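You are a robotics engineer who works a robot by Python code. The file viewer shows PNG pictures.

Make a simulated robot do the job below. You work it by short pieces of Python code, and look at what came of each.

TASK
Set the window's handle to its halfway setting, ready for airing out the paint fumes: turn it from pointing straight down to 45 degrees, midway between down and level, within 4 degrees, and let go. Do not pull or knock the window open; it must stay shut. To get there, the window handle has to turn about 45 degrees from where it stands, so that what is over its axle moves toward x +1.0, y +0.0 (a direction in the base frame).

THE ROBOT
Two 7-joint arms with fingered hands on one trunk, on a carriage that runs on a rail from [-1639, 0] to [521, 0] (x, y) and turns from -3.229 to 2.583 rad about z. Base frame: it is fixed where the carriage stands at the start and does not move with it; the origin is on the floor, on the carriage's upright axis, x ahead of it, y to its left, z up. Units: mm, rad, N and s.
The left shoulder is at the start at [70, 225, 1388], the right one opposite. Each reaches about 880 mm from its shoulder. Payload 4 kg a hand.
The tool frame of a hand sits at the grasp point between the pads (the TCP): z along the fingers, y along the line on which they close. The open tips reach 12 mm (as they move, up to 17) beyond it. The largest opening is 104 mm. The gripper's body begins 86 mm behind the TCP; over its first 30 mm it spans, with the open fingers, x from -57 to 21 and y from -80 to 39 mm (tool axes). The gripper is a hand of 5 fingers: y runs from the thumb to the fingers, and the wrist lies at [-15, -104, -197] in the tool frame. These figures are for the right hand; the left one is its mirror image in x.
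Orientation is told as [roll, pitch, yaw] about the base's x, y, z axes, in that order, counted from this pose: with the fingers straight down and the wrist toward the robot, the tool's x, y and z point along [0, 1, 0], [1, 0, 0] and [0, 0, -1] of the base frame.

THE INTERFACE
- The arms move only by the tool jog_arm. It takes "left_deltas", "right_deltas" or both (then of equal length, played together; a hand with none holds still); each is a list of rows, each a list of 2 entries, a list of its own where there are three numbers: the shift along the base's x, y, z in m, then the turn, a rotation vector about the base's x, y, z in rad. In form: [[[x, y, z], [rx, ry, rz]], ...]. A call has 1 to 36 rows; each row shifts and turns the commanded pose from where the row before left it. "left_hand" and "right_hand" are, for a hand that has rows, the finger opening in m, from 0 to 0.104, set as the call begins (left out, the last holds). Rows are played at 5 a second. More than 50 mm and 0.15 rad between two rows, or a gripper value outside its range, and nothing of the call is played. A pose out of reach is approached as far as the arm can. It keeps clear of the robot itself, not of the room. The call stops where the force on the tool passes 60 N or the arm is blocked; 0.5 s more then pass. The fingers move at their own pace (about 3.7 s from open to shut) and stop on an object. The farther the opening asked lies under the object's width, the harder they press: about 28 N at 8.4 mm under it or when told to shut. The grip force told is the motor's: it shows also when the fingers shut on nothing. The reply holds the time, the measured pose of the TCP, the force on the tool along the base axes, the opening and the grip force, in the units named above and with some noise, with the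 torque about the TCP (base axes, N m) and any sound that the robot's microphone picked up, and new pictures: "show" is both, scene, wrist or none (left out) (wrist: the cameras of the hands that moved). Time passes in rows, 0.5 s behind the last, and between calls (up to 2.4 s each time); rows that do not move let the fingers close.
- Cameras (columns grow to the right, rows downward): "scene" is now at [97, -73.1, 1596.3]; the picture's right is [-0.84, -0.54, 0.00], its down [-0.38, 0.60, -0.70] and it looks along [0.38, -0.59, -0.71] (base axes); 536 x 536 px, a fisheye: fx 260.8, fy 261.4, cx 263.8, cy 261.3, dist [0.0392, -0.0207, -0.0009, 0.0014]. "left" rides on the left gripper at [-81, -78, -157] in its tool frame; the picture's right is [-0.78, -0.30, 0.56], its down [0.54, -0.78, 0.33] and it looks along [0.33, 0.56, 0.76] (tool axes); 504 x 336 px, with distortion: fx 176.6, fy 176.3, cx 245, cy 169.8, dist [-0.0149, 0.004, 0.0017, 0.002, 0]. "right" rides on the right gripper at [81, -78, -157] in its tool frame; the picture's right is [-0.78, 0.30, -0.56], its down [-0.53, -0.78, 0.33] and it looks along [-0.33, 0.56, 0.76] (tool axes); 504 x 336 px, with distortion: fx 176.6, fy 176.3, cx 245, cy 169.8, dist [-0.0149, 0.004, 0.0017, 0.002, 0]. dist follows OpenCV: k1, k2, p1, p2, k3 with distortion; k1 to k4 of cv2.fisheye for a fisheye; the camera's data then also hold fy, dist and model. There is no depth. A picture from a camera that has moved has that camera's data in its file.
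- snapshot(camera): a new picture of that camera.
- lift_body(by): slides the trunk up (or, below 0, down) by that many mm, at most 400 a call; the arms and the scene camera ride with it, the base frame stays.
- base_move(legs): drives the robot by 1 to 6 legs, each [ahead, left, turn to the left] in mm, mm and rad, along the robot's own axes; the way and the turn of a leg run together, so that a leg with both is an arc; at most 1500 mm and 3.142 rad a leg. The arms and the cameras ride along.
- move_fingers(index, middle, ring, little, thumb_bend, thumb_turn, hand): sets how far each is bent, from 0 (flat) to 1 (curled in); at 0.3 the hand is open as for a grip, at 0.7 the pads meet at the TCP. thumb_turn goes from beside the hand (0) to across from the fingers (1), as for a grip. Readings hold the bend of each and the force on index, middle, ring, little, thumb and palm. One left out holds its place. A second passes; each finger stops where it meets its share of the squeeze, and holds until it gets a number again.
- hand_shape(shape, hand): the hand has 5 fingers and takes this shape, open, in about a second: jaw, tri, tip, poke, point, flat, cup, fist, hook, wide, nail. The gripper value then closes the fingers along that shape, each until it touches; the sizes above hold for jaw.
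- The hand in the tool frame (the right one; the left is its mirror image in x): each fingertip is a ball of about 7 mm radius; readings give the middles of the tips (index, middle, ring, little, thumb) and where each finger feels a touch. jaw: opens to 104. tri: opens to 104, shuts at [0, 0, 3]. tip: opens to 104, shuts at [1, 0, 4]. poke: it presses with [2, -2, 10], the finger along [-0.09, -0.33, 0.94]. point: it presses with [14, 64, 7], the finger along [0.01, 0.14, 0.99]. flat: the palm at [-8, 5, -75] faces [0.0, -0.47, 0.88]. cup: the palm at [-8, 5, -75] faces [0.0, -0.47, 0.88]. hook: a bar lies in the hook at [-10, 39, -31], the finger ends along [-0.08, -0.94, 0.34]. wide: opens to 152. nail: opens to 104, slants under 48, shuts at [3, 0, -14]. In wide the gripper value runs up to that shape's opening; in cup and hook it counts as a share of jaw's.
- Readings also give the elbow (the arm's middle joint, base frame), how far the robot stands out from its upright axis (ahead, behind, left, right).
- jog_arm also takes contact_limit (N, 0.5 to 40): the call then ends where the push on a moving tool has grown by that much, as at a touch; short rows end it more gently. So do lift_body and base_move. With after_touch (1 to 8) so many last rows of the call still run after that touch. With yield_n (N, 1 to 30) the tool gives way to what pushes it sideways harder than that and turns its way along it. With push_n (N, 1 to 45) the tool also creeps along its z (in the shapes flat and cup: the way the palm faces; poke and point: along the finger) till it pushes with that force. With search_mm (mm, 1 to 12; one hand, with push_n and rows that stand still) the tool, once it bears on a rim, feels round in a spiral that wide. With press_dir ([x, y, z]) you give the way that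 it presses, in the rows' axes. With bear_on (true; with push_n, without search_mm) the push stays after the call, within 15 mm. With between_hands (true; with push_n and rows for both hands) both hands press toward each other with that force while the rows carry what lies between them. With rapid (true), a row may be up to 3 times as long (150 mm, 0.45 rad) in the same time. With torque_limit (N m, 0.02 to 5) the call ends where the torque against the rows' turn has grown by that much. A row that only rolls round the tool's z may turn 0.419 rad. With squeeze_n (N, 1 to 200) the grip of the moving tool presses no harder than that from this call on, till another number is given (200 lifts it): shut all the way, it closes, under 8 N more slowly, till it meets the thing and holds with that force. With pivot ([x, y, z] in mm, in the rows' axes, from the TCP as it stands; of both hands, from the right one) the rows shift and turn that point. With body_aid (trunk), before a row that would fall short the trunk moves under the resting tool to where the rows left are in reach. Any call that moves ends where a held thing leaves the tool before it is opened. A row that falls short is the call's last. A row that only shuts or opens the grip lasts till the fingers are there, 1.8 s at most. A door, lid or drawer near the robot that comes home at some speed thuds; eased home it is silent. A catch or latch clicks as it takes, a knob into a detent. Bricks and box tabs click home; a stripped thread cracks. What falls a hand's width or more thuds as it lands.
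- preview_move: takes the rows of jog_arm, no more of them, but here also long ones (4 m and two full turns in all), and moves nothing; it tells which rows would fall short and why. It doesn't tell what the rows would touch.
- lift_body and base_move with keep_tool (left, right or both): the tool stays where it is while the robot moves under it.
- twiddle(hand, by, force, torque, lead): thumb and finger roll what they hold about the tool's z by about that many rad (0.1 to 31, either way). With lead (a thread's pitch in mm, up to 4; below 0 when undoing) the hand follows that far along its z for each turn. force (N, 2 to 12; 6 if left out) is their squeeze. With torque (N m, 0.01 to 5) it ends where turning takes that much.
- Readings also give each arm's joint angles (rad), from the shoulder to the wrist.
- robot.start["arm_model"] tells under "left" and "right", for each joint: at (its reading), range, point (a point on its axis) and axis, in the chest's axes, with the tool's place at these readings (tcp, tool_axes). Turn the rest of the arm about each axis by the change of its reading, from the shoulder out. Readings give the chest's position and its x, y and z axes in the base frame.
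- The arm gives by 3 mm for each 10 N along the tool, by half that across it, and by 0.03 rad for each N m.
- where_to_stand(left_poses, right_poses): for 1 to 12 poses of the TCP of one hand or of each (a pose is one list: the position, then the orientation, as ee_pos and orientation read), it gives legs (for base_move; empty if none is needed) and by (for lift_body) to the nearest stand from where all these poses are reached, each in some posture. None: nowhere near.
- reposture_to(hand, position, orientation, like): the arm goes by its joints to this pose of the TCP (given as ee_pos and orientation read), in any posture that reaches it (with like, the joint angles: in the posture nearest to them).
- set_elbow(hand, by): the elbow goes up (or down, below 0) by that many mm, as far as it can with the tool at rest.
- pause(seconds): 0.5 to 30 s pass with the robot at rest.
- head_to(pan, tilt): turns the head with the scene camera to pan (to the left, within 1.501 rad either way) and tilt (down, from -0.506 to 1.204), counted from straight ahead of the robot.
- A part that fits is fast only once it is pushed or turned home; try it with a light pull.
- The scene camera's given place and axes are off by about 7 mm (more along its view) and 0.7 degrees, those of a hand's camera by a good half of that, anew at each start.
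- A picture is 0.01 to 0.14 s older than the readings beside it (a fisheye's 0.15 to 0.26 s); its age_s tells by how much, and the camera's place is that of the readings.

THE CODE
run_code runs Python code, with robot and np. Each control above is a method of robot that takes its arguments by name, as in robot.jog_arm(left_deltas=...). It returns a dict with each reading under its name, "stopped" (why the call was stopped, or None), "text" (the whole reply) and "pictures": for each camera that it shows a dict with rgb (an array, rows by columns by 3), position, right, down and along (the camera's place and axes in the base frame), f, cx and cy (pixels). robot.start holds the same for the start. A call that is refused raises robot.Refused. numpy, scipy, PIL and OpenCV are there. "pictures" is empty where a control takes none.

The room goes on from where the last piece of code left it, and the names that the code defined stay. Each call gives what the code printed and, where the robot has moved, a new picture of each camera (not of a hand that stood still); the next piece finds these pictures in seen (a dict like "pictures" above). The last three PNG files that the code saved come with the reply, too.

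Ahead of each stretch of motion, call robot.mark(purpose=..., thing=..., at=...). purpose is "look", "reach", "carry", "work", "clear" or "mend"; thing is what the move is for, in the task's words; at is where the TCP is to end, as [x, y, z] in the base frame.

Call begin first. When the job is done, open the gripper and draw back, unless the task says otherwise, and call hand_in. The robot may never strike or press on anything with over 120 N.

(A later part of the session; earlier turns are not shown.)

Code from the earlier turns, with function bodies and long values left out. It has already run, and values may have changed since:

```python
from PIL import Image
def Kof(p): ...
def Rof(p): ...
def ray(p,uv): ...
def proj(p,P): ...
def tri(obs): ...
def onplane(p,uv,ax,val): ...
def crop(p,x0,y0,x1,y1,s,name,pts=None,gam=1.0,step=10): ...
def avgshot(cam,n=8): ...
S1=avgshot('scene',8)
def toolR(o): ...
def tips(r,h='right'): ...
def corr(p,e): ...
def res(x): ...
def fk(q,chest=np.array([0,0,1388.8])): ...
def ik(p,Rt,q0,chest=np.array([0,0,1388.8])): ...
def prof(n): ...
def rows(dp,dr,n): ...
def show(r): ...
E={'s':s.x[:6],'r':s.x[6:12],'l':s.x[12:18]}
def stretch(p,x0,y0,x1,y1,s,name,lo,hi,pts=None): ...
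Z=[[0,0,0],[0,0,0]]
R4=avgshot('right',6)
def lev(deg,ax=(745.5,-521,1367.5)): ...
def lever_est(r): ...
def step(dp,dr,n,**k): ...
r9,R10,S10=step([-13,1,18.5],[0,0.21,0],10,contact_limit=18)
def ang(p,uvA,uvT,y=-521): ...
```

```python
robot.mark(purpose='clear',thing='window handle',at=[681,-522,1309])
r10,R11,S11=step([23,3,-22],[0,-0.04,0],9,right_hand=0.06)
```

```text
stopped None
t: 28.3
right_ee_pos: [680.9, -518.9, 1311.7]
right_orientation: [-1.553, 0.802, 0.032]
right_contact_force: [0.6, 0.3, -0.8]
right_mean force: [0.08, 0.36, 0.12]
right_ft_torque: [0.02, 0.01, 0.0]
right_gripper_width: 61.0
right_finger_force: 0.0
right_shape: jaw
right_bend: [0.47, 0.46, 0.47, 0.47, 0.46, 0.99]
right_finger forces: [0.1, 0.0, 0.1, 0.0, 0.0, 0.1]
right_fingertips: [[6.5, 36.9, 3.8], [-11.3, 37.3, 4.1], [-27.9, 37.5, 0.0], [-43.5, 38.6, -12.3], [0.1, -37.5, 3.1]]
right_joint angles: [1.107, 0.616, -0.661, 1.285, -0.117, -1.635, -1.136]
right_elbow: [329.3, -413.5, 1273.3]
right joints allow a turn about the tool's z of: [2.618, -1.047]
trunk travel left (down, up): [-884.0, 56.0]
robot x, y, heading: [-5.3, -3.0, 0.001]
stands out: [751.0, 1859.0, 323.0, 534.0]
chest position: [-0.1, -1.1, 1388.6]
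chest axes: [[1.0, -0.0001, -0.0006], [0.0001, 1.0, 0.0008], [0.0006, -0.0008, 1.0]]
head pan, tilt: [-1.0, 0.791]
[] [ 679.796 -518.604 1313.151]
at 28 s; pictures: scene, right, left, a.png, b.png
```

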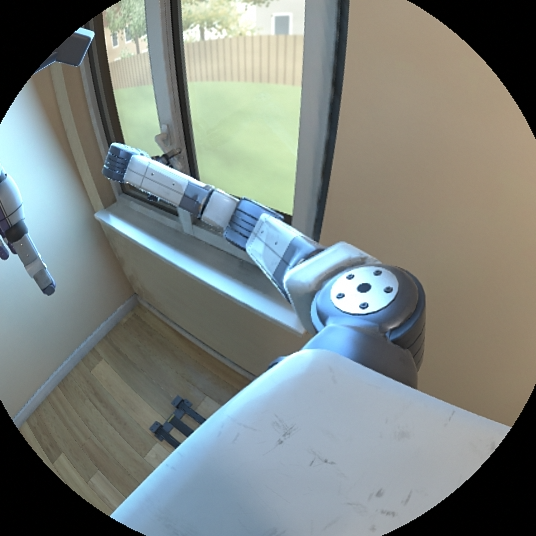

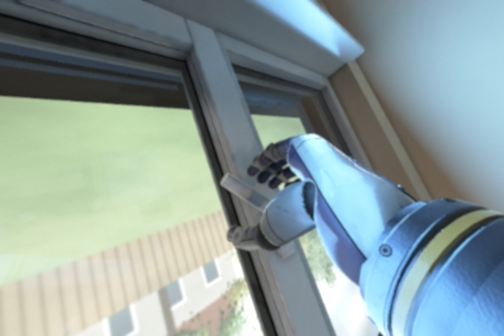

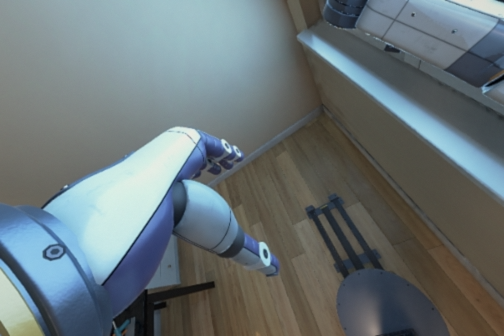

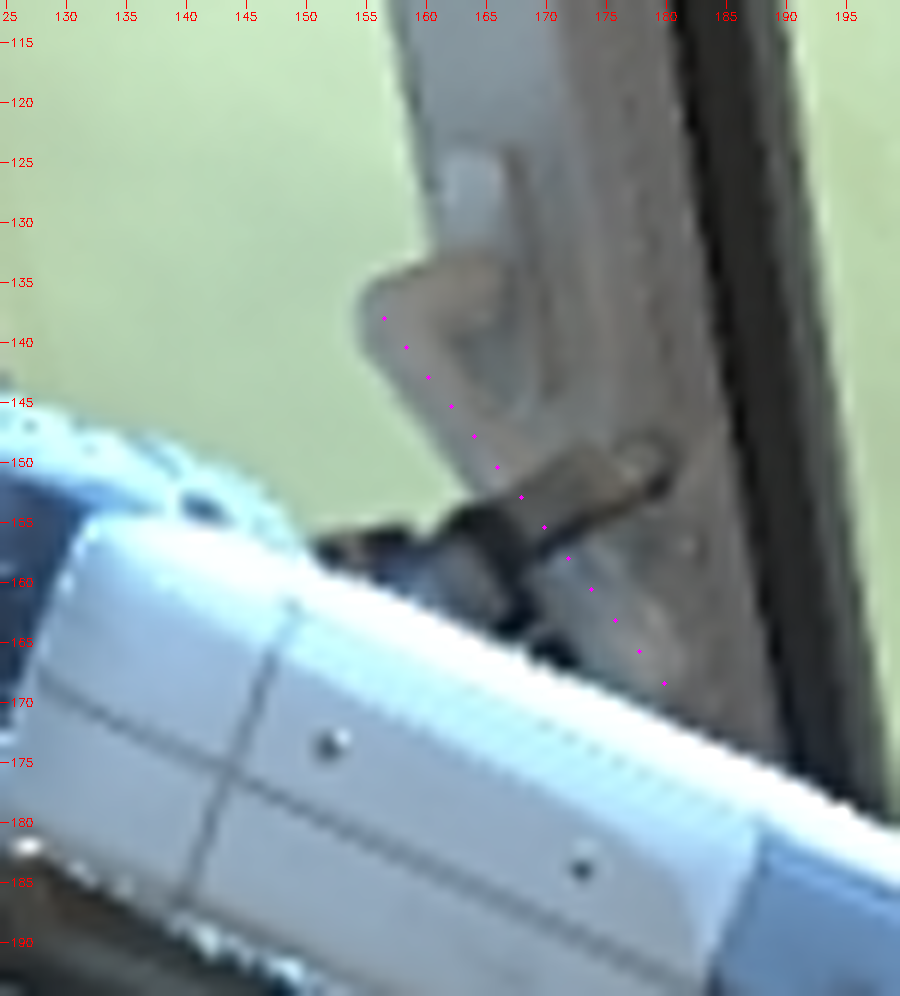

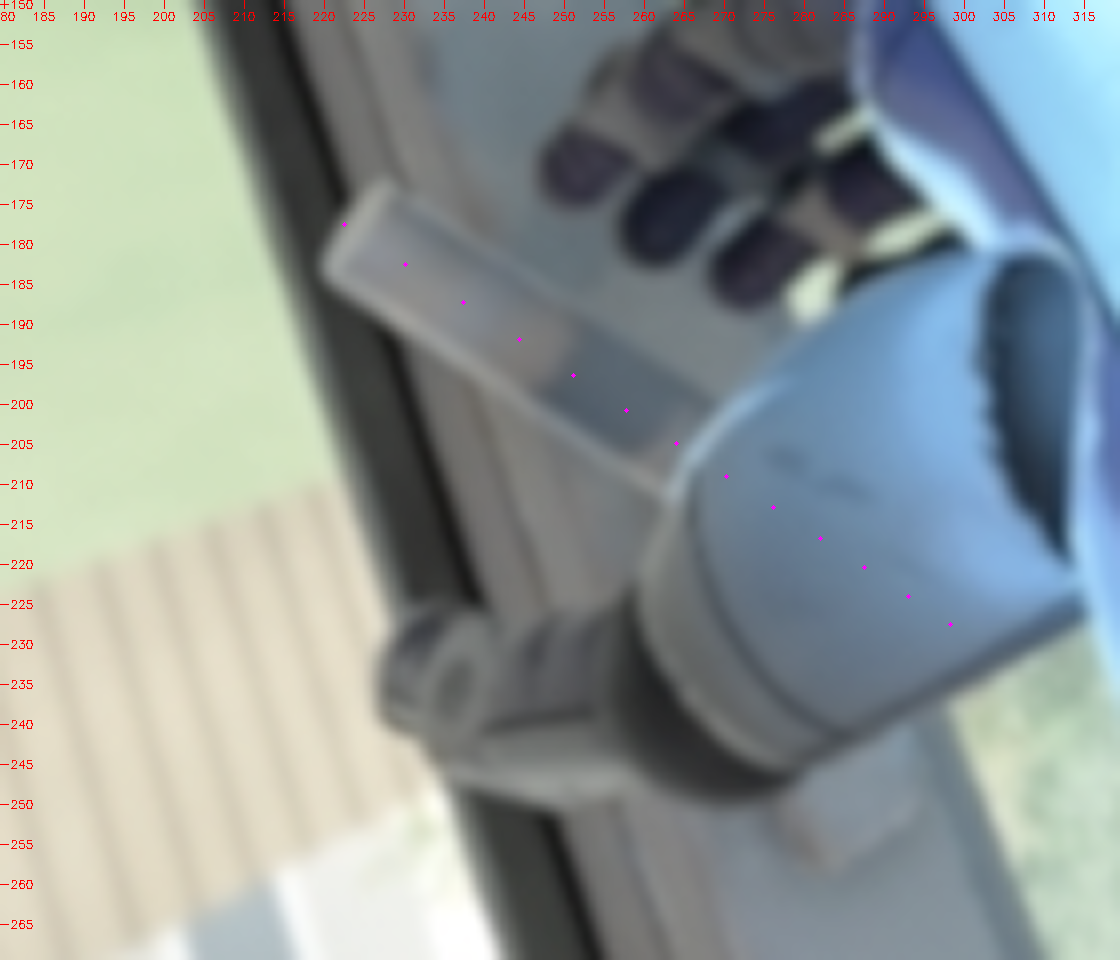

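```python
p=corr(R11,E['r'])
print(ang(p,(263,205),(223.5,178)),ang(p,(262,212.5),(221,185.3)),ang(p,(268,198),(229,171.8)))
robot.mark(purpose='clear',thing='window handle',at=[661,-389,1272])
n=11;w=prof(n);w2=np.r_[np.zeros(4),prof(n-4)]
rw=[[[-.02*b,.13*a,-.04*b],[0,-.45*b,0]] for a,b in zip(w,w2)]
r=robot.jog_arm(right_deltas=rw,show='both');show(r)
R12=avgshot('right',10);S12=avgshot('scene',10)
crop(S12,125,112,200,195,12,'a.png',step=5,pts=proj(corr(S12,E['s']),lev(45)))
crop(R12,160,150,300,270,8,'b.png',step=5,gam=.9,pts=np.r_[proj(corr(R12,E['r']),lev(45)),proj(corr(R12,E['r']),lev(41)[-1]),proj(corr(R12,E['r']),lev(49)[-1])])
Image.fromarray(np.hstack([S1['rgb'][0:200,120:220],S12['rgb'][0:200,120:220]])).resize((1000,1000),Image.BICUBIC).save('c.png')
```

```text
(np.float64(44.0), np.float64(57.4), array([ 701.4, -521. , 1324.7]), array([ 661.5, -521. , 1283.4])) (np.float64(44.0), np.float64(57.9), array([ 696., -521., 1332.]), array([ 655.8, -521. , 1290.3])) (np.float64(45.5), np.float64(59.1), array([ 713.1, -521. , 1319.2]), array([ 670.9, -521. , 1277.8]))
stopped None
t: 31.8
right_ee_pos: [662.5, -390.4, 1269.0]
right_orientation: [-1.571, 0.349, 0.026]
right_contact_force: [-0.4, -0.7, -0.8]
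right_ft_torque: [-0.02, 0.0, 0.0]
right_gripper_width: 61.0
right_finger_force: 0.0
right_shape: jaw
right_bend: [0.47, 0.46, 0.47, 0.47, 0.46, 0.99]
right_finger forces: [0.0, 0.0, 0.1, 0.1, 0.1, 0.1]
right_fingertips: [[6.5, 36.9, 3.8], [-11.3, 37.3, 4.1], [-27.9, 37.5, 0.0], [-43.5, 38.6, -12.3], [0.1, -37.5, 3.1]]
right_joint angles: [0.913, 0.492, -0.75, 1.548, -0.454, -1.689, -0.642]
right_elbow: [320.0, -371.8, 1215.6]
right joints allow a turn about the tool's z of: [2.269, -1.745]
trunk travel left (down, up): [-884.0, 56.0]
robot x, y, heading: [-5.3, -3.0, 0.001]
stands out: [741.0, 1859.0, 325.0, 454.0]
chest position: [0.6, -0.6, 1389.5]
chest axes: [[1.0, 0.0, 0.0], [0.0, 1.0, 0.0], [0.0, 0.0, 1.0]]
head pan, tilt: [-1.0, 0.791]
at 32 s; pictures: scene, right, a.png, b.png, c.png
```

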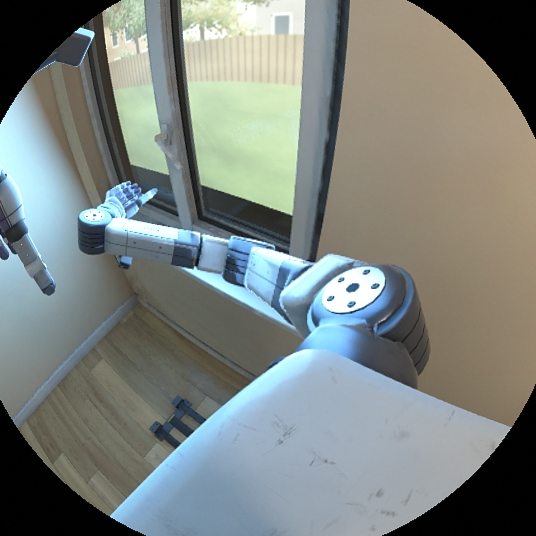

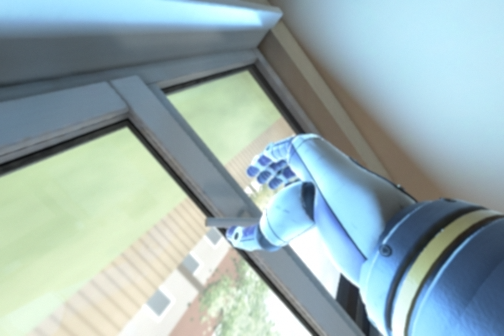

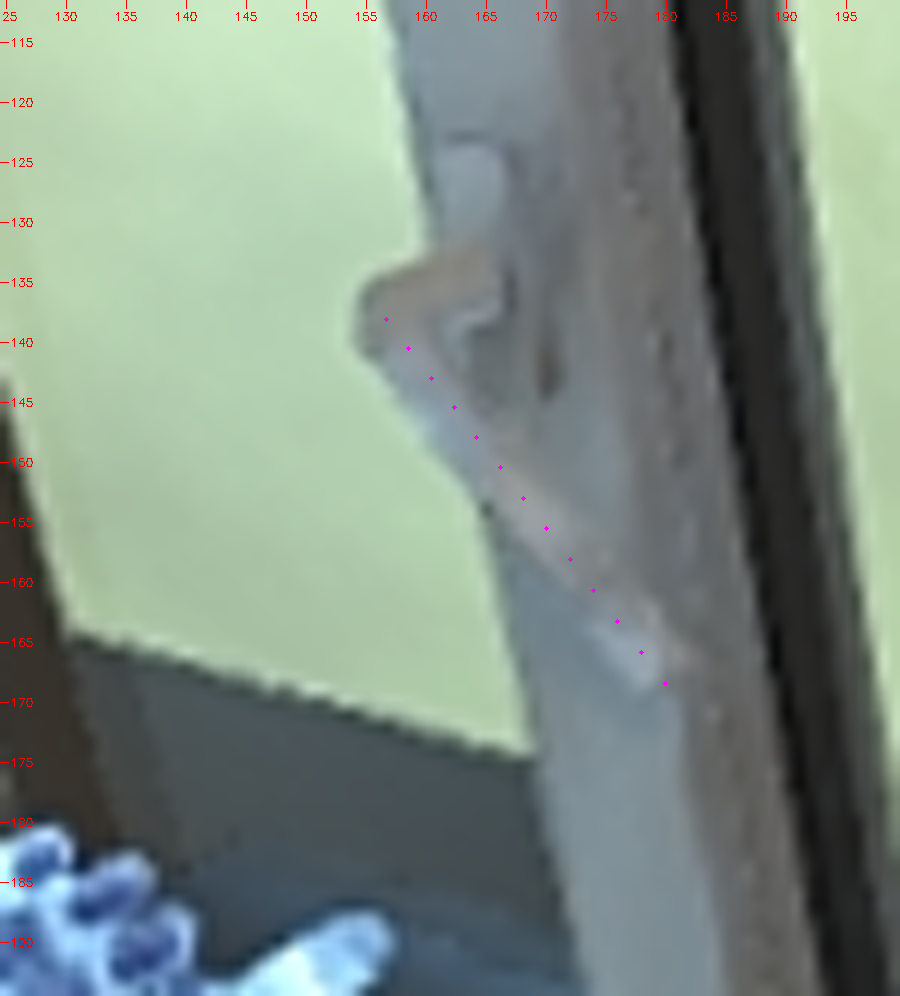

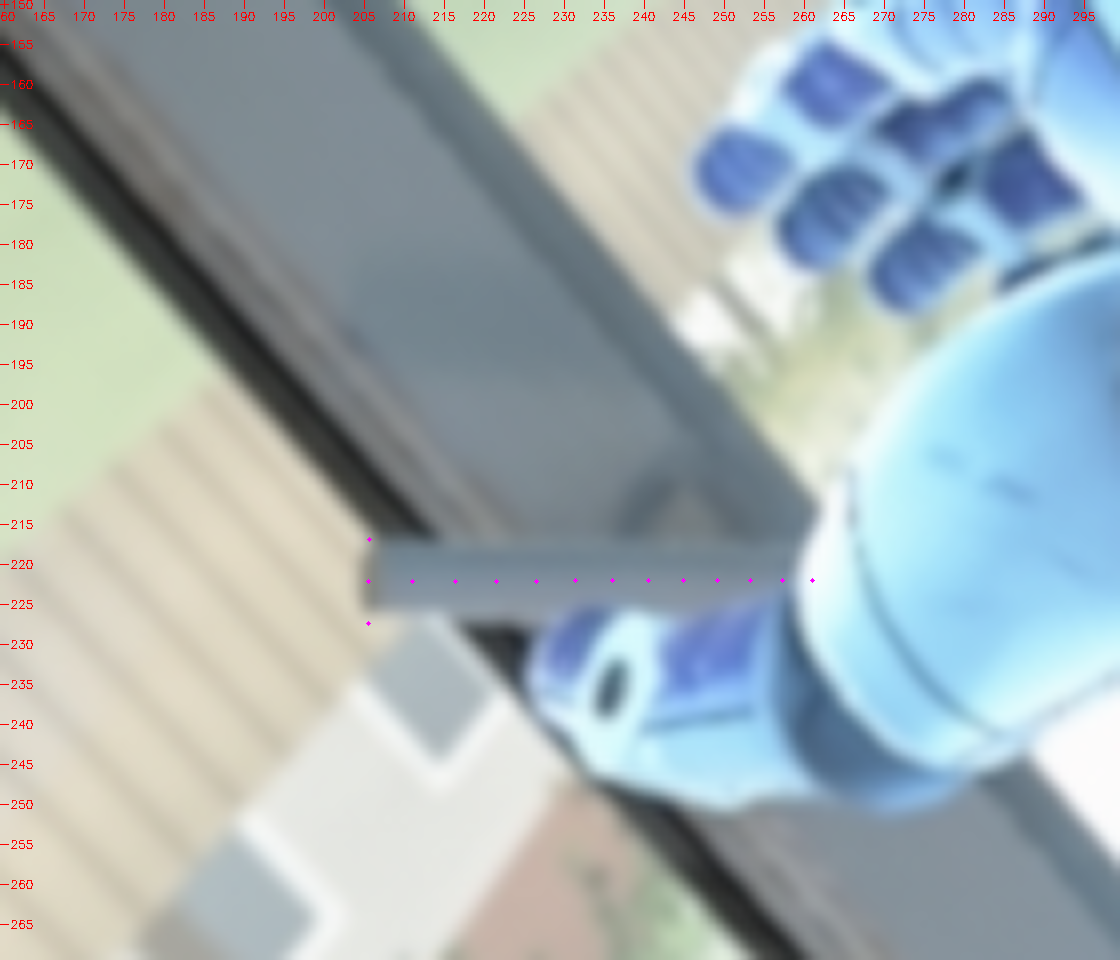

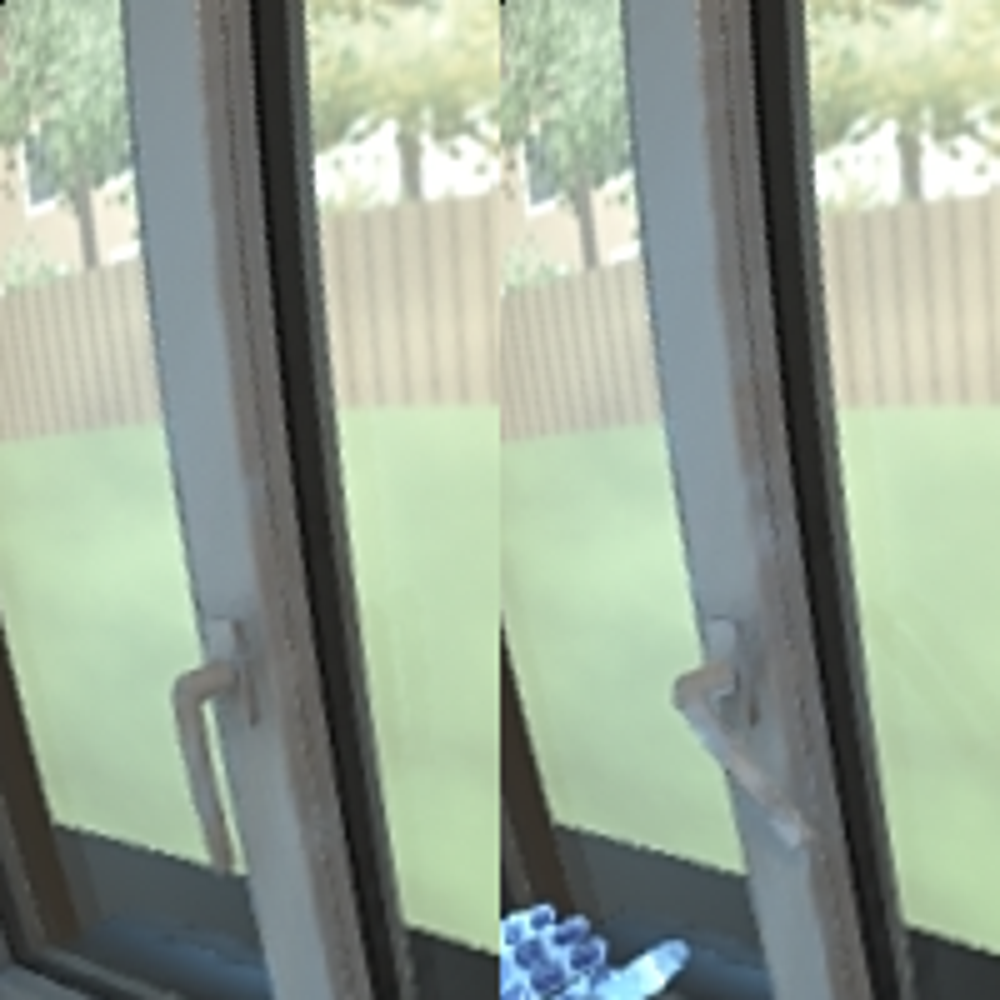

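Request:
hand_in()

```text
Handed in.
```

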